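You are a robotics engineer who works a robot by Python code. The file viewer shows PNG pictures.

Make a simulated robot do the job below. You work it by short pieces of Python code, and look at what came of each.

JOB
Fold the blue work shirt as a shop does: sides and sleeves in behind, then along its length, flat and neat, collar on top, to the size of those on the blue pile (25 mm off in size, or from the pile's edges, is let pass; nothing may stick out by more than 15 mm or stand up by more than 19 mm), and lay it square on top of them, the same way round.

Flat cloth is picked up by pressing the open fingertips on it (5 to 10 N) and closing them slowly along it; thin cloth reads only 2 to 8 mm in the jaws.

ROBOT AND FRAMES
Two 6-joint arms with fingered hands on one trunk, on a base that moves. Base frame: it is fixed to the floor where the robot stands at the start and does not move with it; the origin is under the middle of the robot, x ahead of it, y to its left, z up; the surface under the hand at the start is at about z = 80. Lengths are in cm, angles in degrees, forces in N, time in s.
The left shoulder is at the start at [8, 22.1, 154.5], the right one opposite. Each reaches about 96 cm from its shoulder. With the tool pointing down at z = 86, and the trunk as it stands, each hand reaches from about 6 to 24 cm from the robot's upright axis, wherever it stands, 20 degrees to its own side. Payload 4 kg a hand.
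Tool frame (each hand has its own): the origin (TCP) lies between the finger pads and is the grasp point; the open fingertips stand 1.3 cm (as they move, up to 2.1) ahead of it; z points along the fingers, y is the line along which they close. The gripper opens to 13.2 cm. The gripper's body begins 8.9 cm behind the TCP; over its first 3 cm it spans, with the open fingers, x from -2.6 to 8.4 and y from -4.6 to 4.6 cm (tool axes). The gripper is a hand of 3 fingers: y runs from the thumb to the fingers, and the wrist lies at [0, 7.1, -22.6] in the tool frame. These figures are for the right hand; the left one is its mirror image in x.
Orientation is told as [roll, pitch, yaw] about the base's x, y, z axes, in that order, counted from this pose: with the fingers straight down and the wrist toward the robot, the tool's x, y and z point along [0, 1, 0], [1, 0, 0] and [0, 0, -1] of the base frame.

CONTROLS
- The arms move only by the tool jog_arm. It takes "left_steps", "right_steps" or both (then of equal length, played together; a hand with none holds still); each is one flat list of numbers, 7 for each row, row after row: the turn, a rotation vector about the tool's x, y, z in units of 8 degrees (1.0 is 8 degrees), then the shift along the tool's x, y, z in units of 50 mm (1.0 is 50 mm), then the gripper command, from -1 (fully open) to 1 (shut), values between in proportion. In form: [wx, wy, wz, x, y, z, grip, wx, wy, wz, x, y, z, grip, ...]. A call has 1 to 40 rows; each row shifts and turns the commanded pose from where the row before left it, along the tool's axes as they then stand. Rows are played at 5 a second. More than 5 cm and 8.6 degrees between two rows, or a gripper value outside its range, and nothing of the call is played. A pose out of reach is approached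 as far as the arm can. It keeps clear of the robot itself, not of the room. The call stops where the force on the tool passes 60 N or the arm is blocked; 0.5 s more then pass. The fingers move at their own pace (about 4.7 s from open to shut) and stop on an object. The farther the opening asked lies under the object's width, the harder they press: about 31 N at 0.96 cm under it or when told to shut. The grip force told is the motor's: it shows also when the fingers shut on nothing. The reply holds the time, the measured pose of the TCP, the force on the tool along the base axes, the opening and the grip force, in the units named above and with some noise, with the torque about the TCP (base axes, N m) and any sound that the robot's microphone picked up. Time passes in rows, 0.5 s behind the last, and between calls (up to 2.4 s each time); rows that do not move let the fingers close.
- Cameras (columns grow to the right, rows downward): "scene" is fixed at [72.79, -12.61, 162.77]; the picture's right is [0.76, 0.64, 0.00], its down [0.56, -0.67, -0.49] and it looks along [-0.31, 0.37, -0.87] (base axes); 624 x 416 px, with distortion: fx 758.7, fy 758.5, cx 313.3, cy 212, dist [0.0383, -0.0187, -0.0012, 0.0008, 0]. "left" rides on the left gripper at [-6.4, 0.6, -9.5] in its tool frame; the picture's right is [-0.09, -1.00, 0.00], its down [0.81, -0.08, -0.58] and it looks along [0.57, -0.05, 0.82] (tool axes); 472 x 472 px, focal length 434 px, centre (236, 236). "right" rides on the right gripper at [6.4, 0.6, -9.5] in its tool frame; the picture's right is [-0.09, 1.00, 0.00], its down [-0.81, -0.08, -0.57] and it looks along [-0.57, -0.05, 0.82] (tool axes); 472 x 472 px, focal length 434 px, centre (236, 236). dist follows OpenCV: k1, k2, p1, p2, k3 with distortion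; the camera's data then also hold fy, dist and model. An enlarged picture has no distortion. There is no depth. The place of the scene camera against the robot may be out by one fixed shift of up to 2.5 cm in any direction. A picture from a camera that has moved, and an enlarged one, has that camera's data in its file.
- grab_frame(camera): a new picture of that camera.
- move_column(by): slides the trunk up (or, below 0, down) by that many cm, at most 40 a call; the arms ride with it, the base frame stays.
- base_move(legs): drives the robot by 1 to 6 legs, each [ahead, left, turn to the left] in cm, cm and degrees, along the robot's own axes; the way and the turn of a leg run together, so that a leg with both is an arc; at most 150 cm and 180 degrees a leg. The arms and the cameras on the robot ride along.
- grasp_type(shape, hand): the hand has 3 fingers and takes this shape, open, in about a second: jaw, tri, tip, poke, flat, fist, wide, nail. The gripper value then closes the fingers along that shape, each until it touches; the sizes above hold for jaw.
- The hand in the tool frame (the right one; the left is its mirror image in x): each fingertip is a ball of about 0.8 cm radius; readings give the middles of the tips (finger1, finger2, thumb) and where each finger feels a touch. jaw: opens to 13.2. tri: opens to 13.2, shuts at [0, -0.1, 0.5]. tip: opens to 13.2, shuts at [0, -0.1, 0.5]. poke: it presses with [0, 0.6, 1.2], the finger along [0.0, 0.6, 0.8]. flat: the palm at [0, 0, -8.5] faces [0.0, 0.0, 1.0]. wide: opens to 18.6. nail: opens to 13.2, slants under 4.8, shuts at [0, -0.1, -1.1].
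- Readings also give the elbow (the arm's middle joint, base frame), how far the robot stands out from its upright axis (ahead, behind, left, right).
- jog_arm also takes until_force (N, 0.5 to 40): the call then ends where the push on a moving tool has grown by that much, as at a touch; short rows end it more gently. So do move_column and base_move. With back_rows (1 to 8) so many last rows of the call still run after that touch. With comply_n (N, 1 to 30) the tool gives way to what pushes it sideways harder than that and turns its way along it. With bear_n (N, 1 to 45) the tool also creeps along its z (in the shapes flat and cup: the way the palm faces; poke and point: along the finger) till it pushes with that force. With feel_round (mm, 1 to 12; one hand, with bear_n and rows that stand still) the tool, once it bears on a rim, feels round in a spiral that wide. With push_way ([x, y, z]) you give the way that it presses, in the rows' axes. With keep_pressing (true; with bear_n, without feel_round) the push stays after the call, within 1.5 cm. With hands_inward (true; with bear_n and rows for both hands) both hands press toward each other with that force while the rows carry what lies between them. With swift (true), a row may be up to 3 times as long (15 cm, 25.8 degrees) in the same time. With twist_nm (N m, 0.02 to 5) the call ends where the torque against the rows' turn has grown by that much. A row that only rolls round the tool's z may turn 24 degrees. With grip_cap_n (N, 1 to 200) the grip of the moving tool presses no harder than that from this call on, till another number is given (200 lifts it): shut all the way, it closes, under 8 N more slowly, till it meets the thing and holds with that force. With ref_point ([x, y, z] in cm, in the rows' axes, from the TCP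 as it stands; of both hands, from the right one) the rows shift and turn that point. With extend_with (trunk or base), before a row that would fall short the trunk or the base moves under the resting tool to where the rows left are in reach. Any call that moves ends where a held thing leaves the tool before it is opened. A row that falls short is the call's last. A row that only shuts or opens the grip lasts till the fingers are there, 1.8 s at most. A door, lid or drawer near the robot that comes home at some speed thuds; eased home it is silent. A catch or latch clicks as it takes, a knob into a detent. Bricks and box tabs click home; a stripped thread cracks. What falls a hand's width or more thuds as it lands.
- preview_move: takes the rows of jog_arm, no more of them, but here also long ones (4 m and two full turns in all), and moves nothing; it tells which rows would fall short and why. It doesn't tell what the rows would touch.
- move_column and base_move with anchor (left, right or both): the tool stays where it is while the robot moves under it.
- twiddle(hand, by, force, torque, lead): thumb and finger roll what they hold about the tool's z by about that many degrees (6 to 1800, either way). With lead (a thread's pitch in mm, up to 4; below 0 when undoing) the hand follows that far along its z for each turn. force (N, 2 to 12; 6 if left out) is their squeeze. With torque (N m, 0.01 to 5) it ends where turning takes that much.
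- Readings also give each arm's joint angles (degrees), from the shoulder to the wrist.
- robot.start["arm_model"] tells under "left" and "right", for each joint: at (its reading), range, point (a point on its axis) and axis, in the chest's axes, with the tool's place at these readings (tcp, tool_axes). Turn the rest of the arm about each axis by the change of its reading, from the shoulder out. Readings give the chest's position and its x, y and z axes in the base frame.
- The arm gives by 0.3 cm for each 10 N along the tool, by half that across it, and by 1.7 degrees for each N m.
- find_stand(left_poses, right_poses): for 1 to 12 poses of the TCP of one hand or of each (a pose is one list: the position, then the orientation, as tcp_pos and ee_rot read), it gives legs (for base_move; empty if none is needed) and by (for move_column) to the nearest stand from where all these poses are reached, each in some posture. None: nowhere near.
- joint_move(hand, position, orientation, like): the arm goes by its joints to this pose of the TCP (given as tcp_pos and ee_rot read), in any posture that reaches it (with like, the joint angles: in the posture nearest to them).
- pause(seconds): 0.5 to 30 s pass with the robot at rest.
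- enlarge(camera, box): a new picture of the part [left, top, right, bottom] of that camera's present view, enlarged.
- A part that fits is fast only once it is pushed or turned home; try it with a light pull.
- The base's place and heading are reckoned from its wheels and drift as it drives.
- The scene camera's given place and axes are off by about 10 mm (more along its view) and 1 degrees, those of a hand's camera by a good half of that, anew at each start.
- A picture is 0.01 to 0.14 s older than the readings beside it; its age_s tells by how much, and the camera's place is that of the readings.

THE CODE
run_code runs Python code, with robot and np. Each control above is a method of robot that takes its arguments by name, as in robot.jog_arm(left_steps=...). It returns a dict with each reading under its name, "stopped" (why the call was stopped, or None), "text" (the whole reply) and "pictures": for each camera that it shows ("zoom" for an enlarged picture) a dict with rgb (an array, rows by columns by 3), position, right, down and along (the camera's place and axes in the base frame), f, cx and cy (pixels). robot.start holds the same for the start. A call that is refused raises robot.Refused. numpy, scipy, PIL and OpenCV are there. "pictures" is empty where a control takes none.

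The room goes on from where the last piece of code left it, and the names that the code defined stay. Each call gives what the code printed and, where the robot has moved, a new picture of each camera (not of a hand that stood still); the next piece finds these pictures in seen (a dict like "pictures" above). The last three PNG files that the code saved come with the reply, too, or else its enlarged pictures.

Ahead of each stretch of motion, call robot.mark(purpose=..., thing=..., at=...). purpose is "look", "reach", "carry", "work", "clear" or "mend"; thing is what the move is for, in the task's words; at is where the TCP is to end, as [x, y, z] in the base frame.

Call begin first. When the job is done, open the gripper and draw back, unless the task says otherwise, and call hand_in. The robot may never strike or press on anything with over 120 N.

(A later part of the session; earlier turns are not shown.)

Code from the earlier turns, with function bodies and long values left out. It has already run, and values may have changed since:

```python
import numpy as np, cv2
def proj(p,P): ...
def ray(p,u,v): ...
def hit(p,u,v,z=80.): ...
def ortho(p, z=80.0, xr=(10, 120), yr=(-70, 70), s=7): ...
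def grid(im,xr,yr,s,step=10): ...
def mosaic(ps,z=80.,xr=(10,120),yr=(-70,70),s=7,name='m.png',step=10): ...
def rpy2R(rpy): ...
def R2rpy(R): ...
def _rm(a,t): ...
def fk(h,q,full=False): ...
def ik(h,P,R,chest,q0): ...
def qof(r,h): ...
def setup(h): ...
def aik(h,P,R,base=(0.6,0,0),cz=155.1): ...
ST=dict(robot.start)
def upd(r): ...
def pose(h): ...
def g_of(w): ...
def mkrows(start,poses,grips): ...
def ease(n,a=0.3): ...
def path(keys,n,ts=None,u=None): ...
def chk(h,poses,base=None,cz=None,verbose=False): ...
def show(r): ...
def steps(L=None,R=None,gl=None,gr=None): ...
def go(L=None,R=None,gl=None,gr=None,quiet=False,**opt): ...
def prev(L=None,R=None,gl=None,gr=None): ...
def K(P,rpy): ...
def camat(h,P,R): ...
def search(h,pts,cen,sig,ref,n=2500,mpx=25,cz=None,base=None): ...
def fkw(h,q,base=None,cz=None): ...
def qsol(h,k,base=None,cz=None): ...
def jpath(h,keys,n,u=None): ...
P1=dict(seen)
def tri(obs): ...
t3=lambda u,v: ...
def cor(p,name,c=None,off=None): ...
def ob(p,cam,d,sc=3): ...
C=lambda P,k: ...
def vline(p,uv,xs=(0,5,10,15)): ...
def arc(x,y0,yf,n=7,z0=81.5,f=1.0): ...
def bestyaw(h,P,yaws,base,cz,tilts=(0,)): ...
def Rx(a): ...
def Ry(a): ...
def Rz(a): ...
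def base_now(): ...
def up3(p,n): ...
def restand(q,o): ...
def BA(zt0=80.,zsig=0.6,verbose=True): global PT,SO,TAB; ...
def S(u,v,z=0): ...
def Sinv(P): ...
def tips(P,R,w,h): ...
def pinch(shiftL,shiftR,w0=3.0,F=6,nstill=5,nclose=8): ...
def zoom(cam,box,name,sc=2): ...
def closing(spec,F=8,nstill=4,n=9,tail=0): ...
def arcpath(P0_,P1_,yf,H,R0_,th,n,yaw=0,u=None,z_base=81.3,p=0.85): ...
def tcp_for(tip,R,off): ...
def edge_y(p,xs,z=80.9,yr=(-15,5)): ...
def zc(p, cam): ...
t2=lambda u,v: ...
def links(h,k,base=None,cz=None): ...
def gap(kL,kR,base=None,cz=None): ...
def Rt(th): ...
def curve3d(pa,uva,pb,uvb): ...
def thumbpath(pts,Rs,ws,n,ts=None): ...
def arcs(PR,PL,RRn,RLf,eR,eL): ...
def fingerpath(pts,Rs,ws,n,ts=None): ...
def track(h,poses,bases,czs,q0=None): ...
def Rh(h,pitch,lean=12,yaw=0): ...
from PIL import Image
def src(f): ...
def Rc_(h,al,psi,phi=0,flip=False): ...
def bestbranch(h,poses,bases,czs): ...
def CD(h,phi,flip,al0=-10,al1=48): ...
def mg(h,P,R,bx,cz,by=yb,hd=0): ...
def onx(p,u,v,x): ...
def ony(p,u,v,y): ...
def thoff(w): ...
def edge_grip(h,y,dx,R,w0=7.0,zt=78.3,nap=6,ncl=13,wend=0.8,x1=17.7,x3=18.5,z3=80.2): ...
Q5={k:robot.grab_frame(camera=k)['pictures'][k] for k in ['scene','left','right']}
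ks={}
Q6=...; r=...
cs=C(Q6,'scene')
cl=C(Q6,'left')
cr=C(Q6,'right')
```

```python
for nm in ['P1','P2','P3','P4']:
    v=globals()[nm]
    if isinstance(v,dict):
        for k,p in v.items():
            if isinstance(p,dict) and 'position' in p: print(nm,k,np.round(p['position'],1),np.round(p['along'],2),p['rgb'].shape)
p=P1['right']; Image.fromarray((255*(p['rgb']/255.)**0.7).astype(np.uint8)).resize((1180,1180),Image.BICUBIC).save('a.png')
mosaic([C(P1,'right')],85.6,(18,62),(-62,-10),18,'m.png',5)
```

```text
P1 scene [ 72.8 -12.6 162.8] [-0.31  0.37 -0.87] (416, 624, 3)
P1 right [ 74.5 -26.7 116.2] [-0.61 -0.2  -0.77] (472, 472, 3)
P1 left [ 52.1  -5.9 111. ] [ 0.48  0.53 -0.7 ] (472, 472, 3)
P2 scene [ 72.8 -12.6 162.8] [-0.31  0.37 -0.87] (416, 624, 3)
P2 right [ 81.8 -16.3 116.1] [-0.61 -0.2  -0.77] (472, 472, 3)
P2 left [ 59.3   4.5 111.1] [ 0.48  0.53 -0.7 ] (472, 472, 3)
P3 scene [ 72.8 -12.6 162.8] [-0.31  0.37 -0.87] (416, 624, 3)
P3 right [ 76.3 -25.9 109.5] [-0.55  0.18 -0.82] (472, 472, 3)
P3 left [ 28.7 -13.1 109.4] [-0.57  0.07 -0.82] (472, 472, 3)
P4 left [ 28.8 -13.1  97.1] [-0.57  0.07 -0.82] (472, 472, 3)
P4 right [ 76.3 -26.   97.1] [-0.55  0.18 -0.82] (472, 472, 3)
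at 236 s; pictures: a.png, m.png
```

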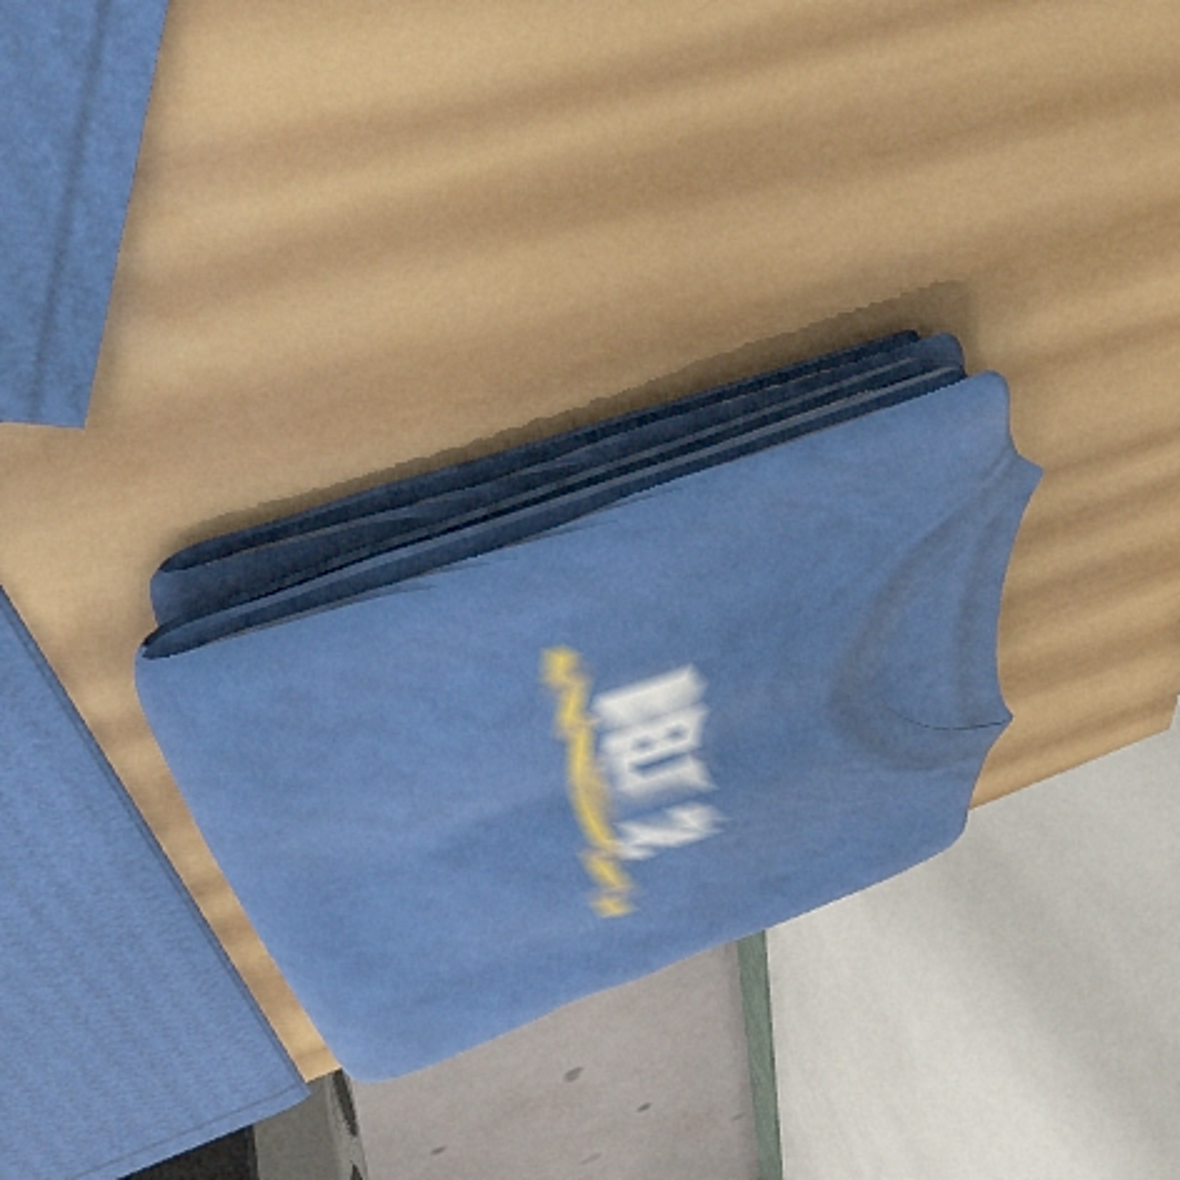

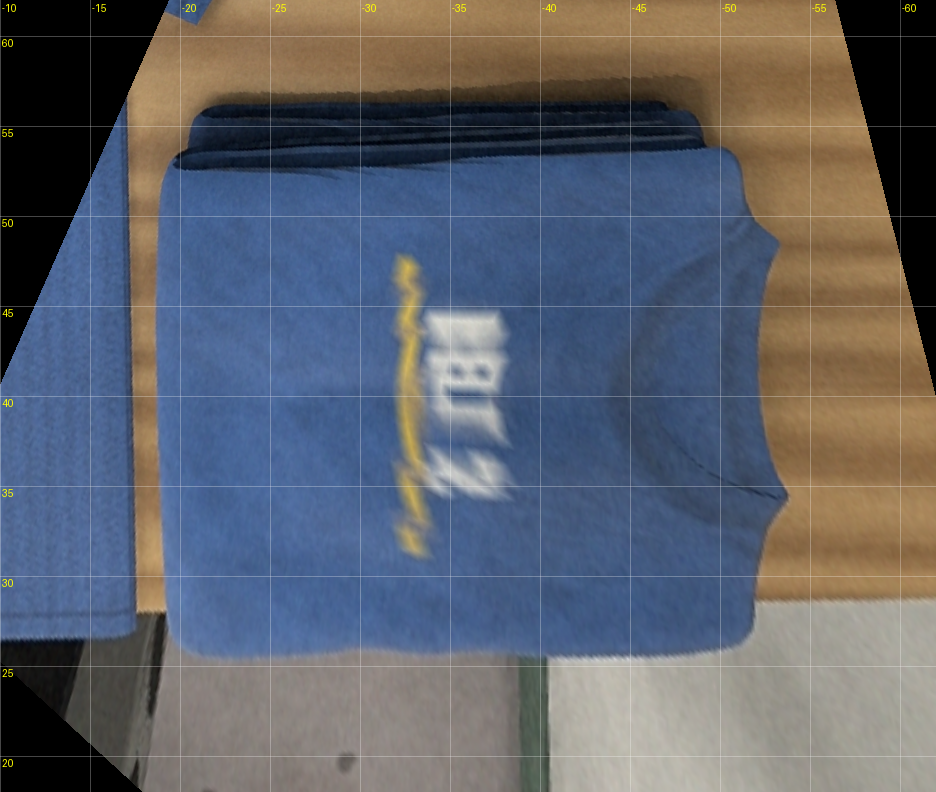

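```python
ks={}
for h,y in (('left',20.0),('right',-1.2)):
    k0=pose(h)
    ks[h]=path([k0,(np.array([55.3,y,88.6]),Rh(h,-12,12)),(np.array([58.2,y,85.0]),Rh(h,-5,12))],9)
print(np.round(chk('left',ks['left'])),np.round(chk('right',ks['right'])))
r=prev(ks['left'],ks['right'],1,1)
if 'fall short' not in r['text']:
    robot.mark(purpose='work',thing='length fold of the blue work shirt',at=[58.2,9.4,85])
    r=go(ks['left'],ks['right'],1,1)
    Q7={k:robot.grab_frame(camera=k)['pictures'][k] for k in ['scene','left','right']}
    z=zoom('scene',[290,220,490,416],'a.png',1)
    cs=C(Q7,'scene'); print('nose',np.round(hit(cs,257,166,82.0),1)); mosaic([cs],82.0,(25,70),(-10,30),18,'m.png',5)
```

```text
[ 7.  7.  7.  7.  7.  7.  8.  9. 10.] [ 7.  7.  7.  7.  7.  7.  8.  9. 10.]
every row is in reach
left fingertips at the last pose, as now bent (base frame): [[59.1, 18.8, 84.9], [59.0, 21.1, 84.4], [57.3, 19.9, 84.6]]
right fingertips at the last pose, as now bent (base frame): [[59.0, 0.0, 84.9], [59.2, -2.3, 84.4], [57.5, -1.2, 84.7]]
t=238.7 stop=None
 l p=[58.15, 20.03, 84.95] rot=[-11.8, -4.8, -0.1] F=[0.2, -0.2, 0.8] w=0.7 gf=13.8 q=[-9.0, 14.3, 0.0, 56.4, 14.4, -104.4, 3.2]
 r p=[58.19, -1.22, 84.91] rot=[12.0, -4.7, 0.0] F=[0.8, -0.2, 0.2] w=0.7 gf=31.0 q=[-8.8, 14.1, 0.0, 56.5, 14.9, -104.3, 3.7] 
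 base [12.23, 8.87, 0.1] chest [12.14, 9.2, 157.99]
nose [31.1 22.7 82. ]
at 240 s; pictures: scene, right, left, a.png, m.png
```

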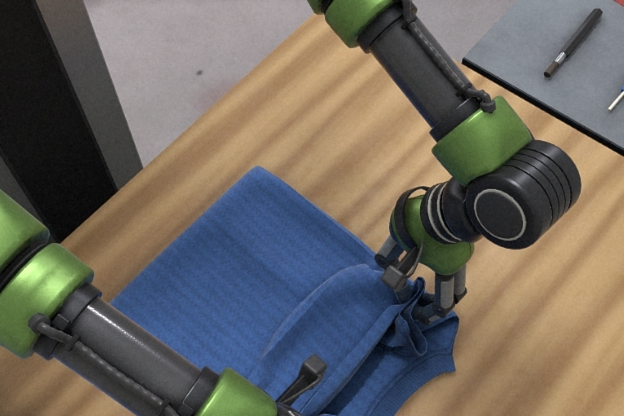

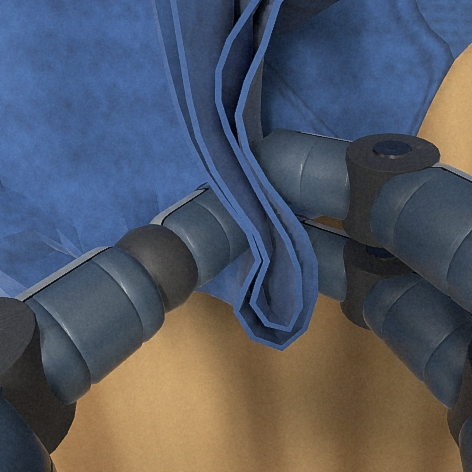

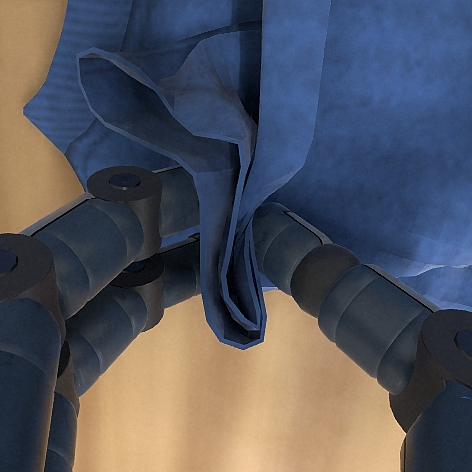

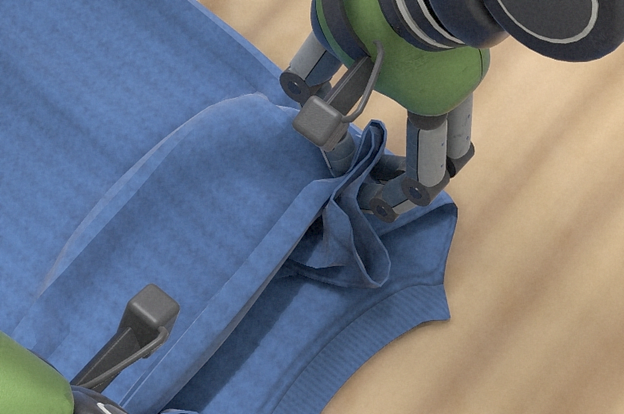

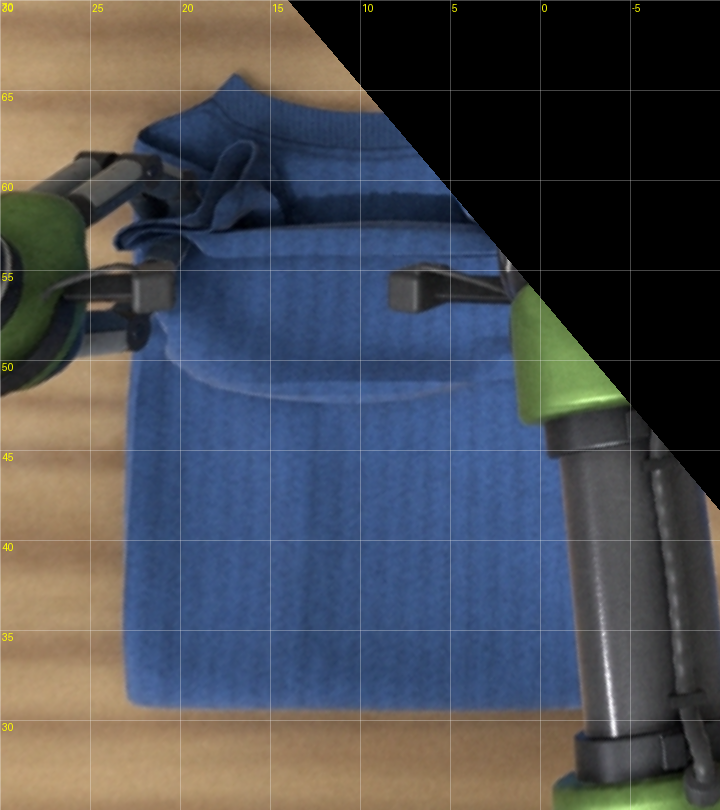

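```python
print('nose at the first apex',np.round(hit(C(Q5,'scene'),97,319,81.2),1))
ks={}
for h,y in (('left',20.0),('right',-1.2)):
    k0=pose(h)
    ks[h]=path([k0,(np.array([54.0,y,92.]),Rh(h,-20,12)),(np.array([47.5,y,99.5]),Rh(h,-35,12)),(np.array([39.6,y,106.0]),Rh(h,-48,12))],14)
print(np.round(chk('left',ks['left'])),np.round(chk('right',ks['right'])))
r=prev(ks['left'],ks['right'],1,1)
if 'fall short' not in r['text']:
    robot.mark(purpose='mend',thing='length fold of the blue work shirt',at=[39.6,9.4,106])
    r=go(ks['left'],ks['right'],1,1)
    Q8={k:robot.grab_frame(camera=k)['pictures'][k] for k in ['scene','left','right']}
    cs=C(Q8,'scene'); mosaic([cs],81.2,(20,70),(-10,30),18,'m.png',5)
```

```text
nose at the first apex [30.7 -4.4 81.2]
[ 9.  8.  7.  8.  9. 10. 12. 14. 17. 20. 16. 13. 11. 10.] [ 9.  8.  7.  8.  9. 10. 12. 15. 18. 20. 16. 13. 11. 10.]
every row is in reach
left fingertips at the last pose, as now bent (base frame): [[40.3, 18.7, 106.6], [40.6, 21.1, 106.1], [39.2, 19.9, 105.1]]
right fingertips at the last pose, as now bent (base frame): [[40.1, 0.1, 106.5], [40.5, -2.3, 106.2], [39.1, -1.1, 105.3]]
t=242.9 stop=None
 l p=[39.59, 20.0, 105.97] rot=[-12.5, -48.1, 0.6] F=[-1.0, -0.1, -1.0] w=0.68 gf=14.2 q=[-39.0, -44.9, 0.0, 136.6, 2.7, -79.9, 30.4]
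 r p=[39.46, -1.14, 106.0] rot=[12.0, -48.0, -0.2] F=[-0.1, 1.0, -1.2] w=0.74 gf=30.9 q=[-41.7, -44.8, 0.0, 136.6, 1.9, -80.2, 33.7] 
 base [12.23, 8.87, 0.1] chest [11.79, 9.2, 157.99]
at 243 s; pictures: scene, right, left, m.png
```

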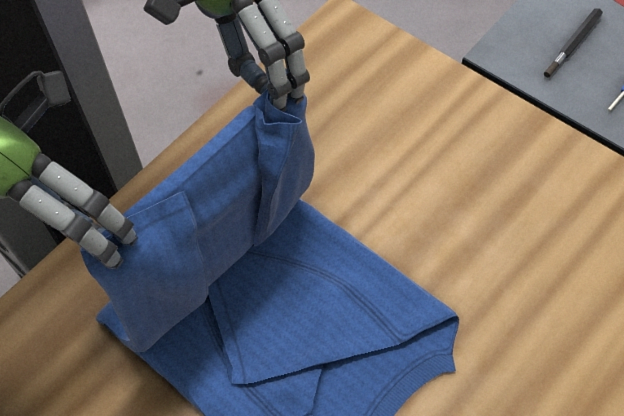

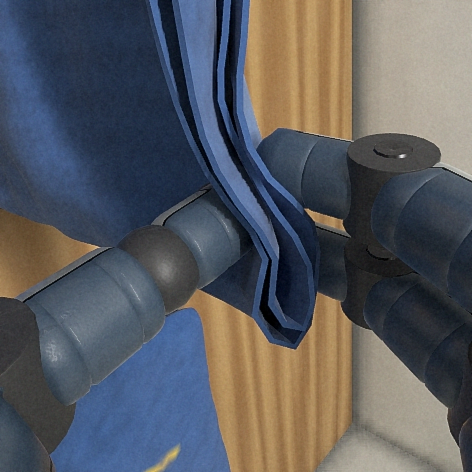

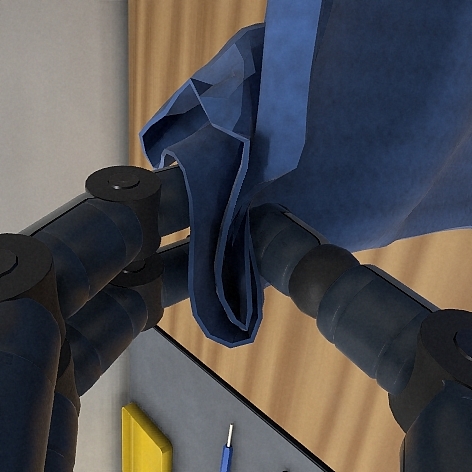

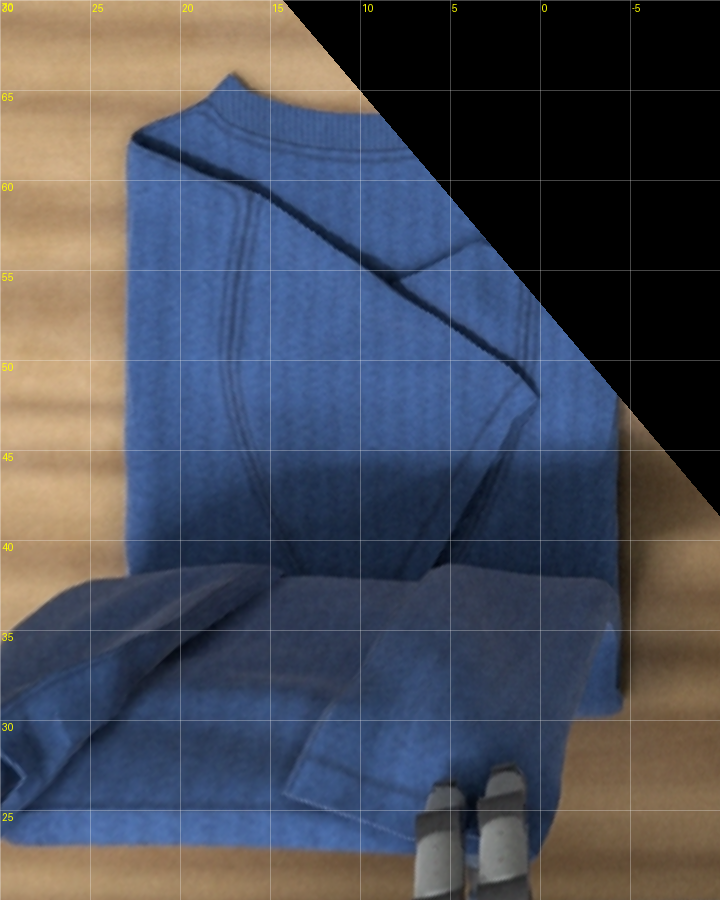

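```python
z=zoom('scene',[220,70,370,270],'a.png',1); print(z['rgb'].shape)
z2=zoom('scene',[60,200,220,380],'b.png',1); print(z2['rgb'].shape)
Z8=cor(z,'scene'); Z8b=cor(z2,'scene')
print({k:(v if np.isscalar(v) else None) for k,v in z.items()})
```

```text
(414, 624, 3)
(414, 624, 3)
{'position': None, 'right': None, 'down': None, 'along': None, 'f': 1572.3, 'cx': 349.8, 'cy': 293.6, 'age_s': 0.098, 'rgb': None}
at 243 s; pictures: a.png, b.png
```

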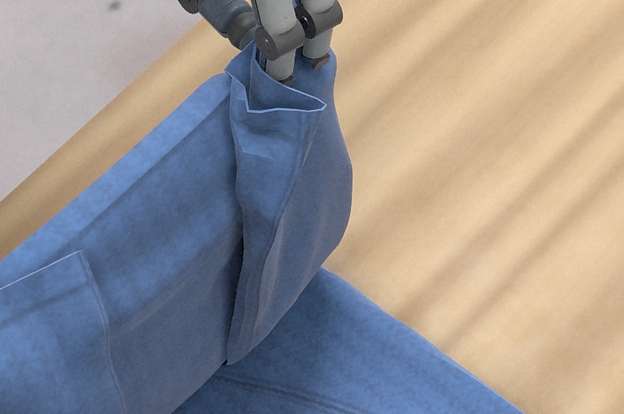

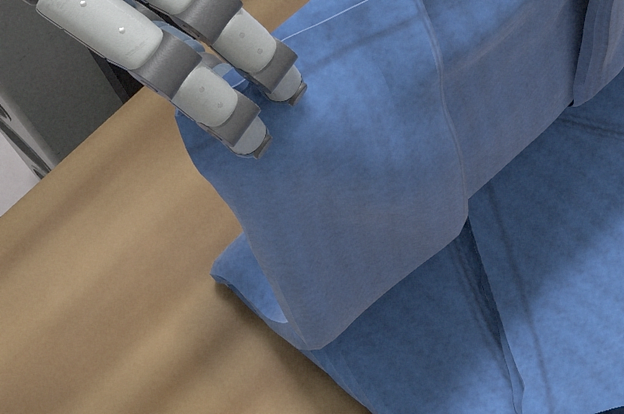

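```python
for y in (22.0,22.7,23.3):
    print(y,[np.round(ony(Z8,u,v,y)[[0,2]],1).tolist() for u,v in [(333,52),(336,95),(345,140),(352,180),(348,225),(325,262)]])
print('nose R',[np.round(hit(Z8b,211,273,z_),1).tolist() for z_ in (80.5,81.5,82.5)],'bend',[np.round(hit(Z8b,312,350,z_),1).tolist() for z_ in (82,83,84,85)], 'inner',[np.round(hit(Z8b,285,322,z_),1).tolist() for z_ in (82,83,84)])
cl=C(Q8,'left'); print('flap corner',tri([(Z8,(325,103)),(cl,(142,135))]),'kink',tri([(Z8,(248,110)),(cl,(192,82))]))
print([np.round(pose('left')[0]+pose('left')[1]@np.array(t_),1) for t_ in ST['left_fingertips']])
```

```text
22.0 [[40.6, 104.9], [40.7, 101.6], [41.2, 98.3], [41.6, 95.0], [41.2, 90.2], [39.3, 84.1]]
22.7 [[40.0, 103.7], [40.0, 100.3], [40.6, 96.9], [41.0, 93.6], [40.6, 88.7], [38.6, 82.5]]
23.3 [[39.4, 102.7], [39.5, 99.3], [40.0, 95.8], [40.4, 92.4], [40.0, 87.4], [38.1, 81.1]]
nose R [[30.3, -4.4, 80.5], [30.8, -4.5, 81.5], [31.3, -4.6, 82.5]] bend [[37.9, -4.0, 82.0], [38.3, -4.1, 83.0], [38.7, -4.2, 84.0], [39.1, -4.3, 85.0]] inner [[35.8, -3.9, 82.0], [36.2, -4.0, 83.0], [36.7, -4.1, 84.0]]
flap corner (array([ 43.19906587,  18.19643732, 106.70564231]), [[-4.5, 5.5], [-4.6, 9.4]]) kink (array([ 40.75357185,  16.09796345, 106.68387671]), [[0.4, -0.4], [0.5, -1.0]])
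[array([ 40.5,  18.7, 106.6]), array([ 40.7,  21.1, 106.1]), array([ 39.2,  19.9, 105.2])]
at 243 s; pictures: none, as the robot has not moved
```

```python
ks={}
for h,y in (('left',20.1),('right',-1.2)):
    k0=pose(h)
    ks[h]=path([k0,(np.array([47.3,y,99.]),Rh(h,-33,12)),(np.array([54.2,y,92.]),Rh(h,-18,12)),(np.array([57.4,y,88.4]),Rh(h,-10,12)),(np.array([60.0,y,85.0]),Rh(h,-4,12))],16)
print(np.round(chk('left',ks['left'])),np.round(chk('right',ks['right'])))
r=prev(ks['left'],ks['right'],1,1)
if 'fall short' not in r['text']:
    robot.mark(purpose='work',thing='length fold of the blue work shirt',at=[60,9.4,85])
    r=go(ks['left'],ks['right'],1,1)
    Q9={k:robot.grab_frame(camera=k)['pictures'][k] for k in ['scene','left','right']}
    Z9=cor(zoom('scene',[340,260,490,400],'a.png',2),'scene')
    cs=C(Q9,'scene'); mosaic([cs],82.0,(25,70),(-10,30),18,'m.png',5)
```

```text
[11. 13. 16. 19. 17. 14. 12. 10.  8.  7.  6.  6.  6.  8. 10. 12.] [11. 13. 15. 19. 18. 15. 12. 10.  8.  7.  6.  6.  6.  8. 10. 12.]
every row is in reach
left fingertips at the last pose, as now bent (base frame): [[61.0, 18.9, 84.8], [60.8, 21.2, 84.4], [59.1, 20.1, 84.8]]
right fingertips at the last pose, as now bent (base frame): [[61.0, 0.1, 85.0], [61.1, -2.3, 84.5], [59.4, -1.2, 84.9]]
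t=247.6 stop=None
 l p=[60.06, 20.12, 84.92] rot=[-11.8, -4.0, -0.1] F=[0.6, -0.2, 1.1] w=0.7 gf=14.5 q=[-8.5, 18.8, 0.0, 49.6, 14.1, -103.1, 2.4]
 r p=[60.19, -1.2, 84.97] rot=[12.1, -4.1, 0.1] F=[0.2, 0.4, -0.9] w=0.72 gf=31.3 q=[-8.4, 18.5, 0.0, 50.1, 14.6, -103.1, 2.7] 
 base [12.23, 8.87, 0.1] chest [12.23, 9.2, 157.99]
at 248 s; pictures: scene, right, left, a.png, m.png
```

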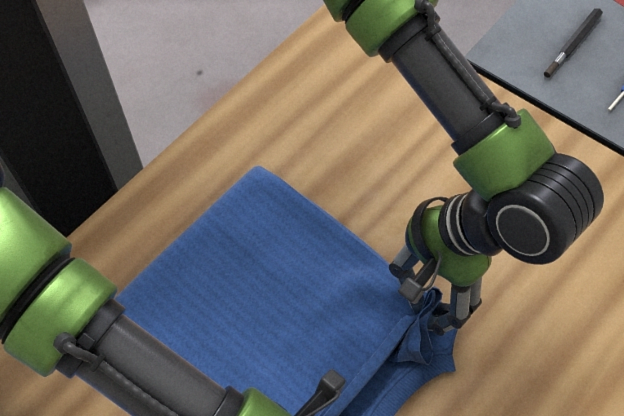

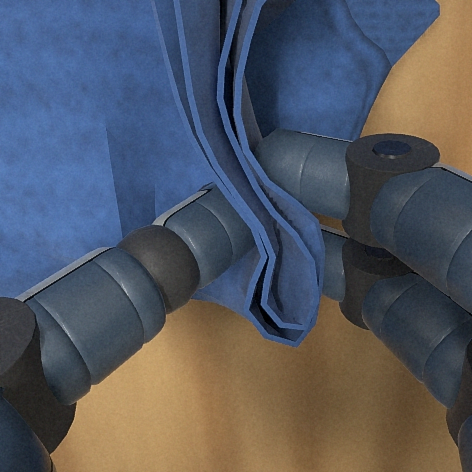

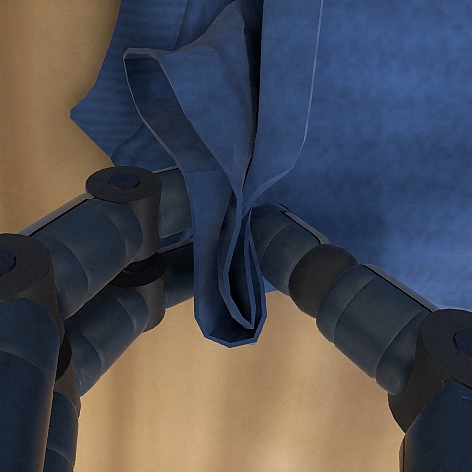

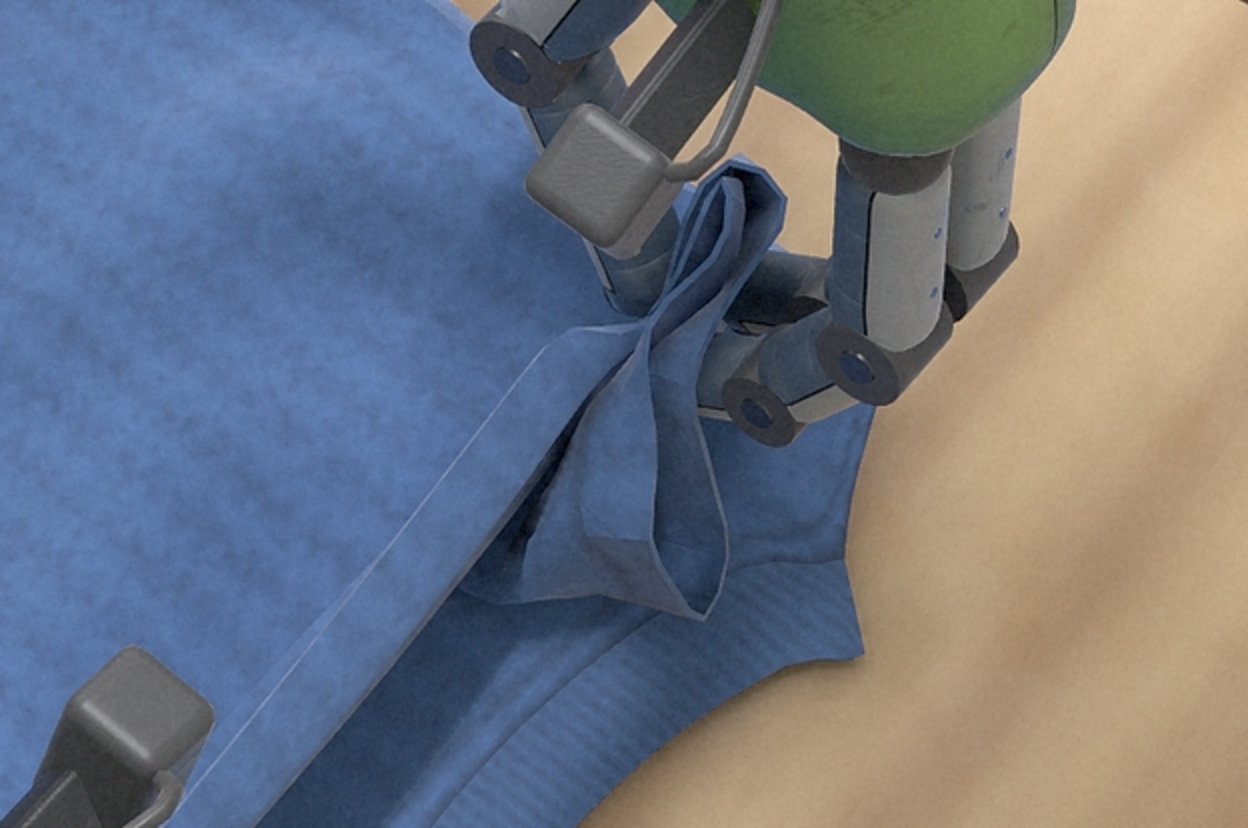

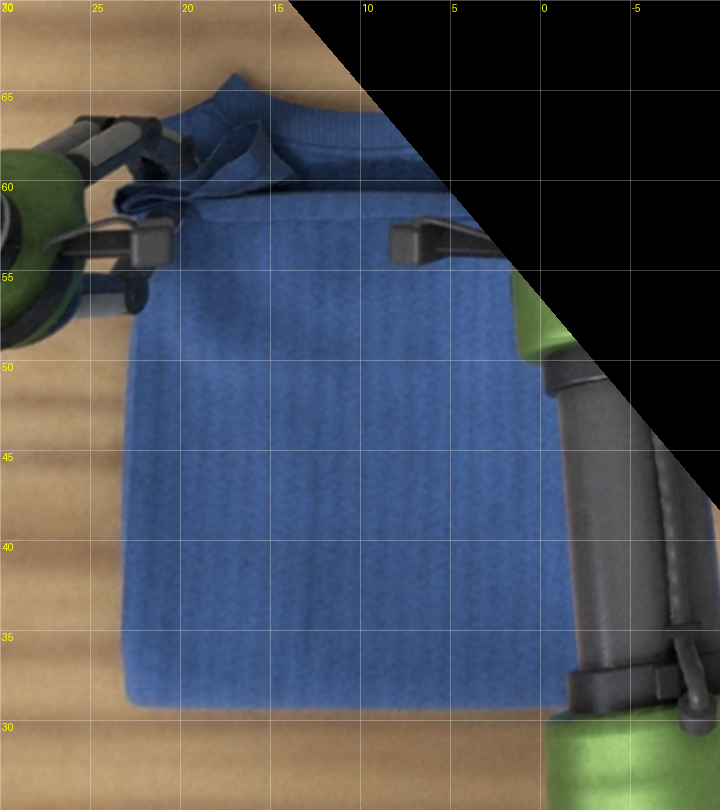

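```python
ks={};gs={}
for h in ('left','right'):
    P0_,R0_=pose(h); T0=P0_+R0_@thoff(0.7); ps=[];g=[]
    n=12
    for i in range(n):
        u=(i+1)/n; w=0.7+(6.0-0.7)*min(1,u*1.1); R_=Rh(h,-4-18*u,12)
        T=T0+np.array([0.6*u,0,0.4*u])
        ps.append((T-R_@thoff(max(0.7,w-0.3)),R_)); g.append(g_of(w))
    ks[h]=ps; gs[h]=g
print(np.round(chk('left',ks['left'])),np.round(chk('right',ks['right'])),np.round(ks['left'][-1][0],1))
r=prev(ks['left'],ks['right'],gs['left'],gs['right'])
if 'fall short' not in r['text']:
    robot.mark(purpose='clear',thing='hem of the blue work shirt',at=[63,9.4,87])
    r=go(ks['left'],ks['right'],gs['left'],gs['right'])
    Q10={k:robot.grab_frame(camera=k)['pictures'][k] for k in ['scene','left','right']}
    Z10=cor(zoom('scene',[340,260,490,400],'a.png',2),'scene')
```

```text
[12. 13. 13. 14. 15. 16. 16. 17. 18. 19. 20. 21.] [12. 13. 13. 14. 15. 16. 16. 17. 18. 19. 20. 21.] [62.9 20.1 86.7]
every row is in reach
left fingertips at the last pose, as now bent (base frame): [[63.7, 18.9, 86.9], [63.8, 21.2, 86.4], [62.1, 20.1, 86.2]]
right fingertips at the last pose, as now bent (base frame): [[63.7, 0.1, 86.9], [64.0, -2.3, 86.5], [62.3, -1.2, 86.4]]
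t=251.3 stop=None
 l p=[62.86, 20.1, 86.71] rot=[-12.1, -22.0, -0.1] F=[-0.3, -0.6, 0.5] w=5.88 gf=0.0 q=[-9.2, 8.5, 0.0, 68.2, 12.0, -93.6, 1.5]
 r p=[62.92, -1.19, 86.81] rot=[11.7, -22.1, 0.2] F=[0.3, 0.7, -1.0] w=5.92 gf=0.0 q=[-9.5, 8.3, 0.0, 68.8, 11.9, -93.6, 2.5] 
 base [12.23, 8.87, 0.1] chest [12.14, 9.2, 157.99]
at 251 s; pictures: scene, right, left, a.png
```

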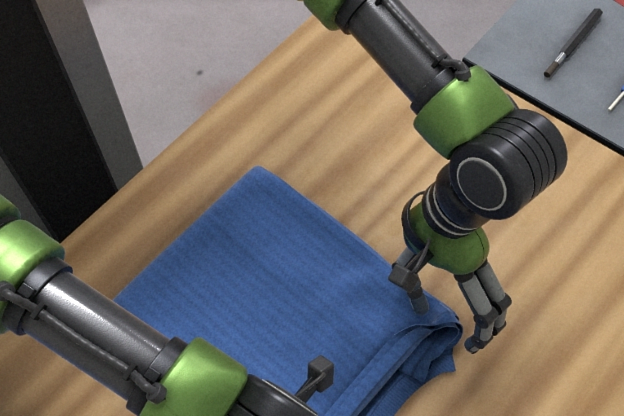

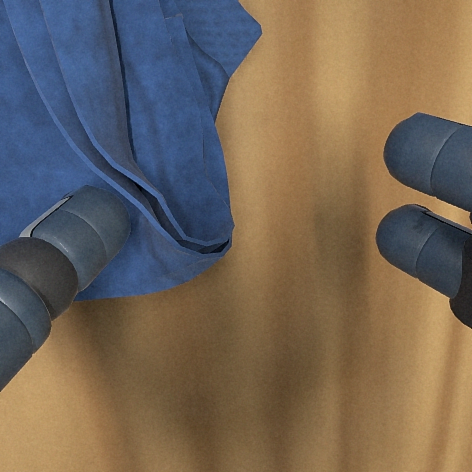

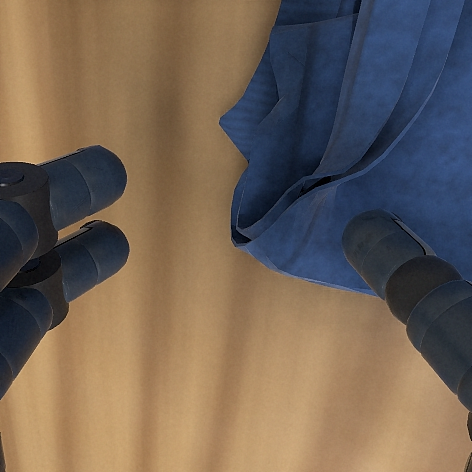

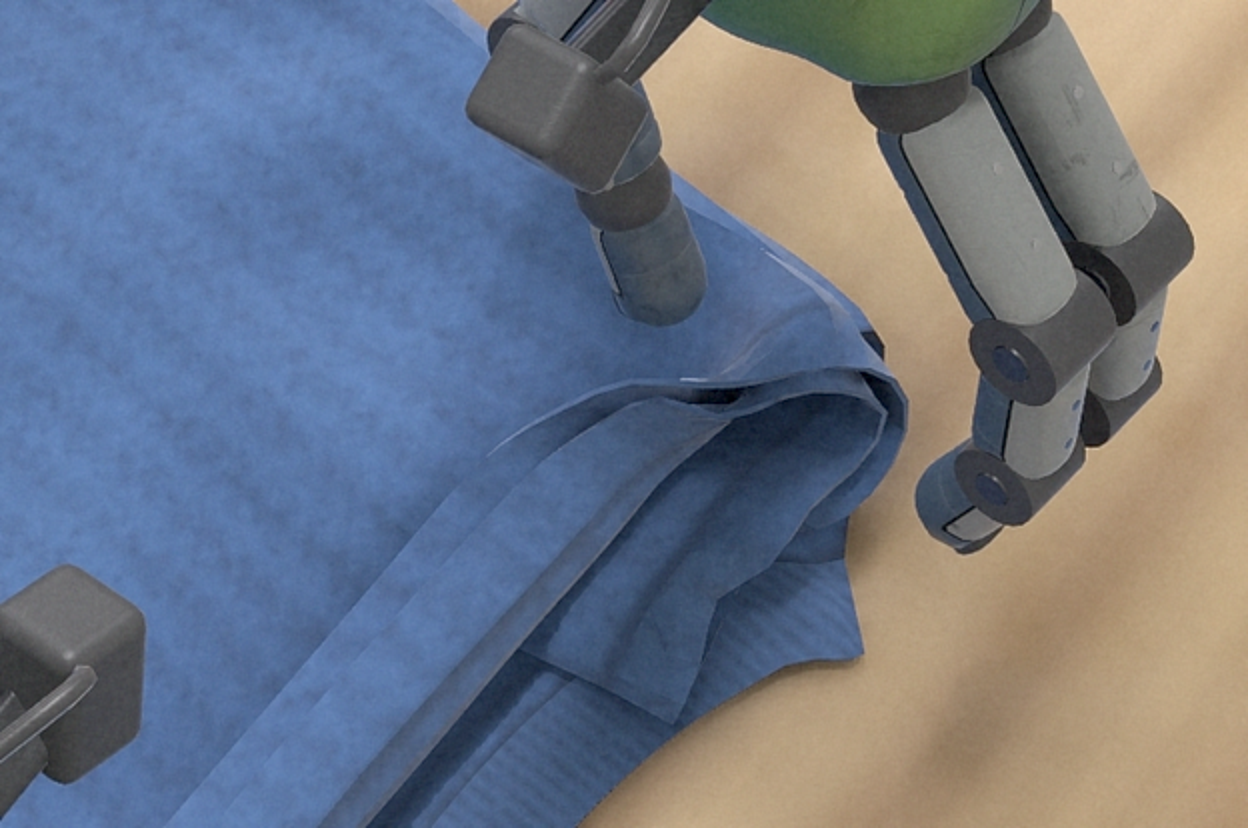

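```python
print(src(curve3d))
cl=C(Q10,'left'); cr=C(Q10,'right')
A_=[(905,400),(860,368),(690,385),(600,395),(500,445),(400,550),(290,675),(170,825)]
B_=[(233,243),(260,232),(290,203),(340,180),(385,155),(430,95),(452,45),(468,0)]
def match(pa,A,pb,B):
    B=np.array(B,float); s=np.linspace(0,len(B)-1,300); Bi=np.stack([np.interp(s,range(len(B)),B[:,i]) for i in (0,1)],1)
    for a in A:
        best=min(((tri([(pa,a),(pb,tuple(b))])) for b in Bi),key=lambda t:np.abs(t[1]).sum())
        print(a,np.round(best[0],1),best[1])
match(Z10,A_,cl,B_)
print('flap corner',tri([(Z10,(672,722)),(cl,(275,25))]))
print('corner',tri([(Z10,(905,410)),(cl,(233,243))]))
for h in('left','right'): print([np.round(pose(h)[0]+pose(h)[1]@np.array(t_),1) for t_ in ST[h+'_fingertips']])
mosaic([C(Q10,'scene'),cl,cr],83.0,(45,72),(-10,28),24,'m.png',2)
```

```text
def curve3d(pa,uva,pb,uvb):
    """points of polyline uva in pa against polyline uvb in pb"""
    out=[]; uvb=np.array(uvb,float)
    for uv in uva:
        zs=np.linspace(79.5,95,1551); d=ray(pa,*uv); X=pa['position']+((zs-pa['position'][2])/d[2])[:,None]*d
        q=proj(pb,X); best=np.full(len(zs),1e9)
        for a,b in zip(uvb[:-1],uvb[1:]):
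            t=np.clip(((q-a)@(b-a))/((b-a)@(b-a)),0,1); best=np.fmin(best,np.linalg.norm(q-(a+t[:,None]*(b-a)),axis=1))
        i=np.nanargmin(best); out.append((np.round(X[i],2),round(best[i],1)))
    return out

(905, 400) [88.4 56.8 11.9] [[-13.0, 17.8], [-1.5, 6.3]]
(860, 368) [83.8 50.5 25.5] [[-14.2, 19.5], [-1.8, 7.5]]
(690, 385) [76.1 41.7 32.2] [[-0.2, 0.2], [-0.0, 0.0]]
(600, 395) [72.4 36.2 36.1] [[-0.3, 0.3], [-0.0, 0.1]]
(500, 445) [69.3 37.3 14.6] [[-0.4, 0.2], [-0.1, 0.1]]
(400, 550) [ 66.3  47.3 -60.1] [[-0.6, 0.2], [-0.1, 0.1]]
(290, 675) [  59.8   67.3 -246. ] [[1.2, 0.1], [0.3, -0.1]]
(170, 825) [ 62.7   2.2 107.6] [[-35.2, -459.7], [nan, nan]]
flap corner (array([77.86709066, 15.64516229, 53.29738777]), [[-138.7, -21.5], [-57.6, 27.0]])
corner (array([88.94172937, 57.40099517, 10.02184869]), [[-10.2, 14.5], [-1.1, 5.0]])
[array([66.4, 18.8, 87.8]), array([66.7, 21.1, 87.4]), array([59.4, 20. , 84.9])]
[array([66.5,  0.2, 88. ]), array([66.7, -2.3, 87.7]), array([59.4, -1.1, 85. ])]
at 251 s; pictures: m.png
```

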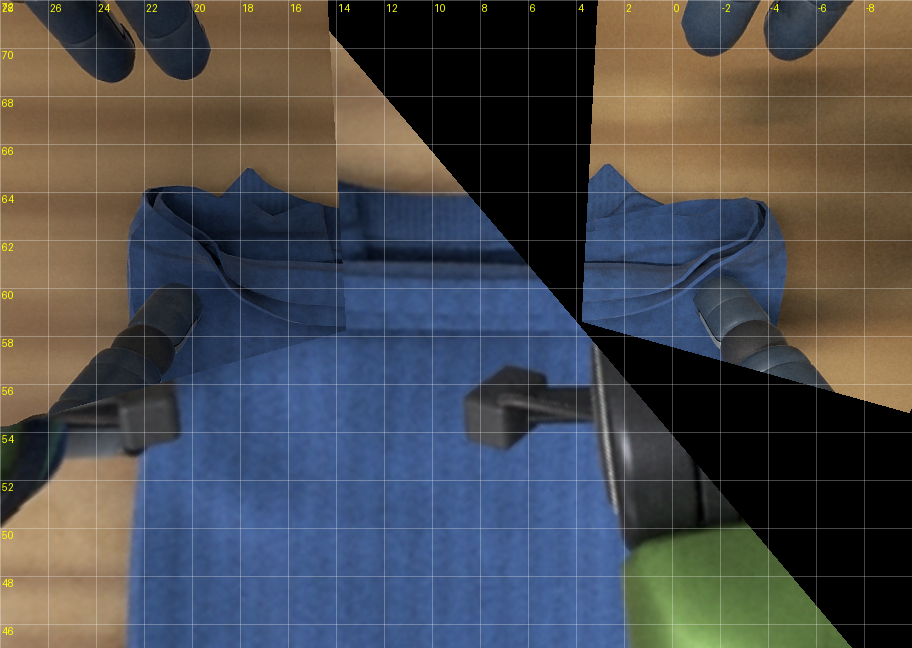

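```python
def thumb_keys(h,keys,w):
    return [(np.array(T,float)-R_@thoff(w),R_) for T,R_ in keys]
ks={}
for h,s_ in (('left',1),('right',-1)):
    yc=9.45
    keys=[((56.8,yc+s_*8.0,85.2),Rh(h,-22,20)),((56.0,yc+s_*5.6,83.7),Rh(h,-22,25)),((59.5,yc+s_*5.3,83.5),Rh(h,-24,25)),((63.3,yc+s_*5.3,83.3),Rh(h,-26,25)),((64.8,yc+s_*6.5,85.5),Rh(h,-28,22)),((63.5,yc+s_*9,90),Rh(h,-28,16))]
    ks[h]=path([pose(h)]+thumb_keys(h,keys,6.0),22,ts=[0,3.5,6.5,11,15.5,18.5,22])
print(np.round(chk('left',ks['left'])),np.round(chk('right',ks['right'])),[round(float(gap(a,b)),1) for a,b in zip(ks['left'],ks['right'])])
r=prev(ks['left'],ks['right'])
if 'fall short' not in r['text'] and min(gap(a,b) for a,b in zip(ks['left'],ks['right']))>0:
    robot.mark(purpose='work',thing='curled hem of the blue work shirt',at=[66.5,9.4,92])
    r=go(ks['left'],ks['right'])
    Q11={k:robot.grab_frame(camera=k)['pictures'][k] for k in ['scene','left','right']}
    Z11=cor(zoom('scene',[320,260,490,416],'a.png',2),'scene')
    mosaic([C(Q11,'scene'),C(Q11,'left'),C(Q11,'right')],82.5,(45,72),(-10,28),24,'m.png',2)
```

```text
[21. 20. 20. 20. 21. 23. 24. 25. 26. 27. 28. 29. 30. 31. 32. 32. 30. 28.
 25. 22. 20. 19.] [21. 20. 20. 20. 21. 23. 24. 25. 26. 27. 28. 29. 30. 31. 32. 32. 30. 28.
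 25. 22. 20. 19.] [7.7, 7.4, 7.0, 6.4, 5.5, 4.0, 3.4, 3.2, 3.0, 2.8, 2.8, 2.8, 2.8, 2.8, 2.8, 2.9, 3.6, 4.2, 4.7, 5.4, 6.0, 6.4]
every row is in reach
left fingertips at the last pose, as now bent (base frame): [[70.2, 17.3, 93.8], [70.6, 19.6, 93.3], [63.6, 18.5, 90.1]]
right fingertips at the last pose, as now bent (base frame): [[70.3, 1.6, 93.9], [70.6, -0.7, 93.3], [63.6, 0.4, 90.0]]
t=256.2 stop=None
 l p=[66.81, 18.59, 92.24] rot=[-15.9, -28.1, -0.1] F=[0.2, -0.2, 0.0] w=5.88 gf=0.2 q=[-9.0, 9.0, 0.0, 76.0, 13.9, -95.8, -0.3]
 r p=[66.87, 0.27, 92.17] rot=[16.1, -28.0, 0.1] F=[0.5, 0.3, -1.4] w=5.94 gf=0.1 q=[-8.8, 9.0, 0.0, 75.9, 14.2, -95.7, 0.0] 
 base [12.23, 8.87, 0.1] chest [12.15, 9.2, 157.99]
at 256 s; pictures: scene, right, left, a.png, m.png
```

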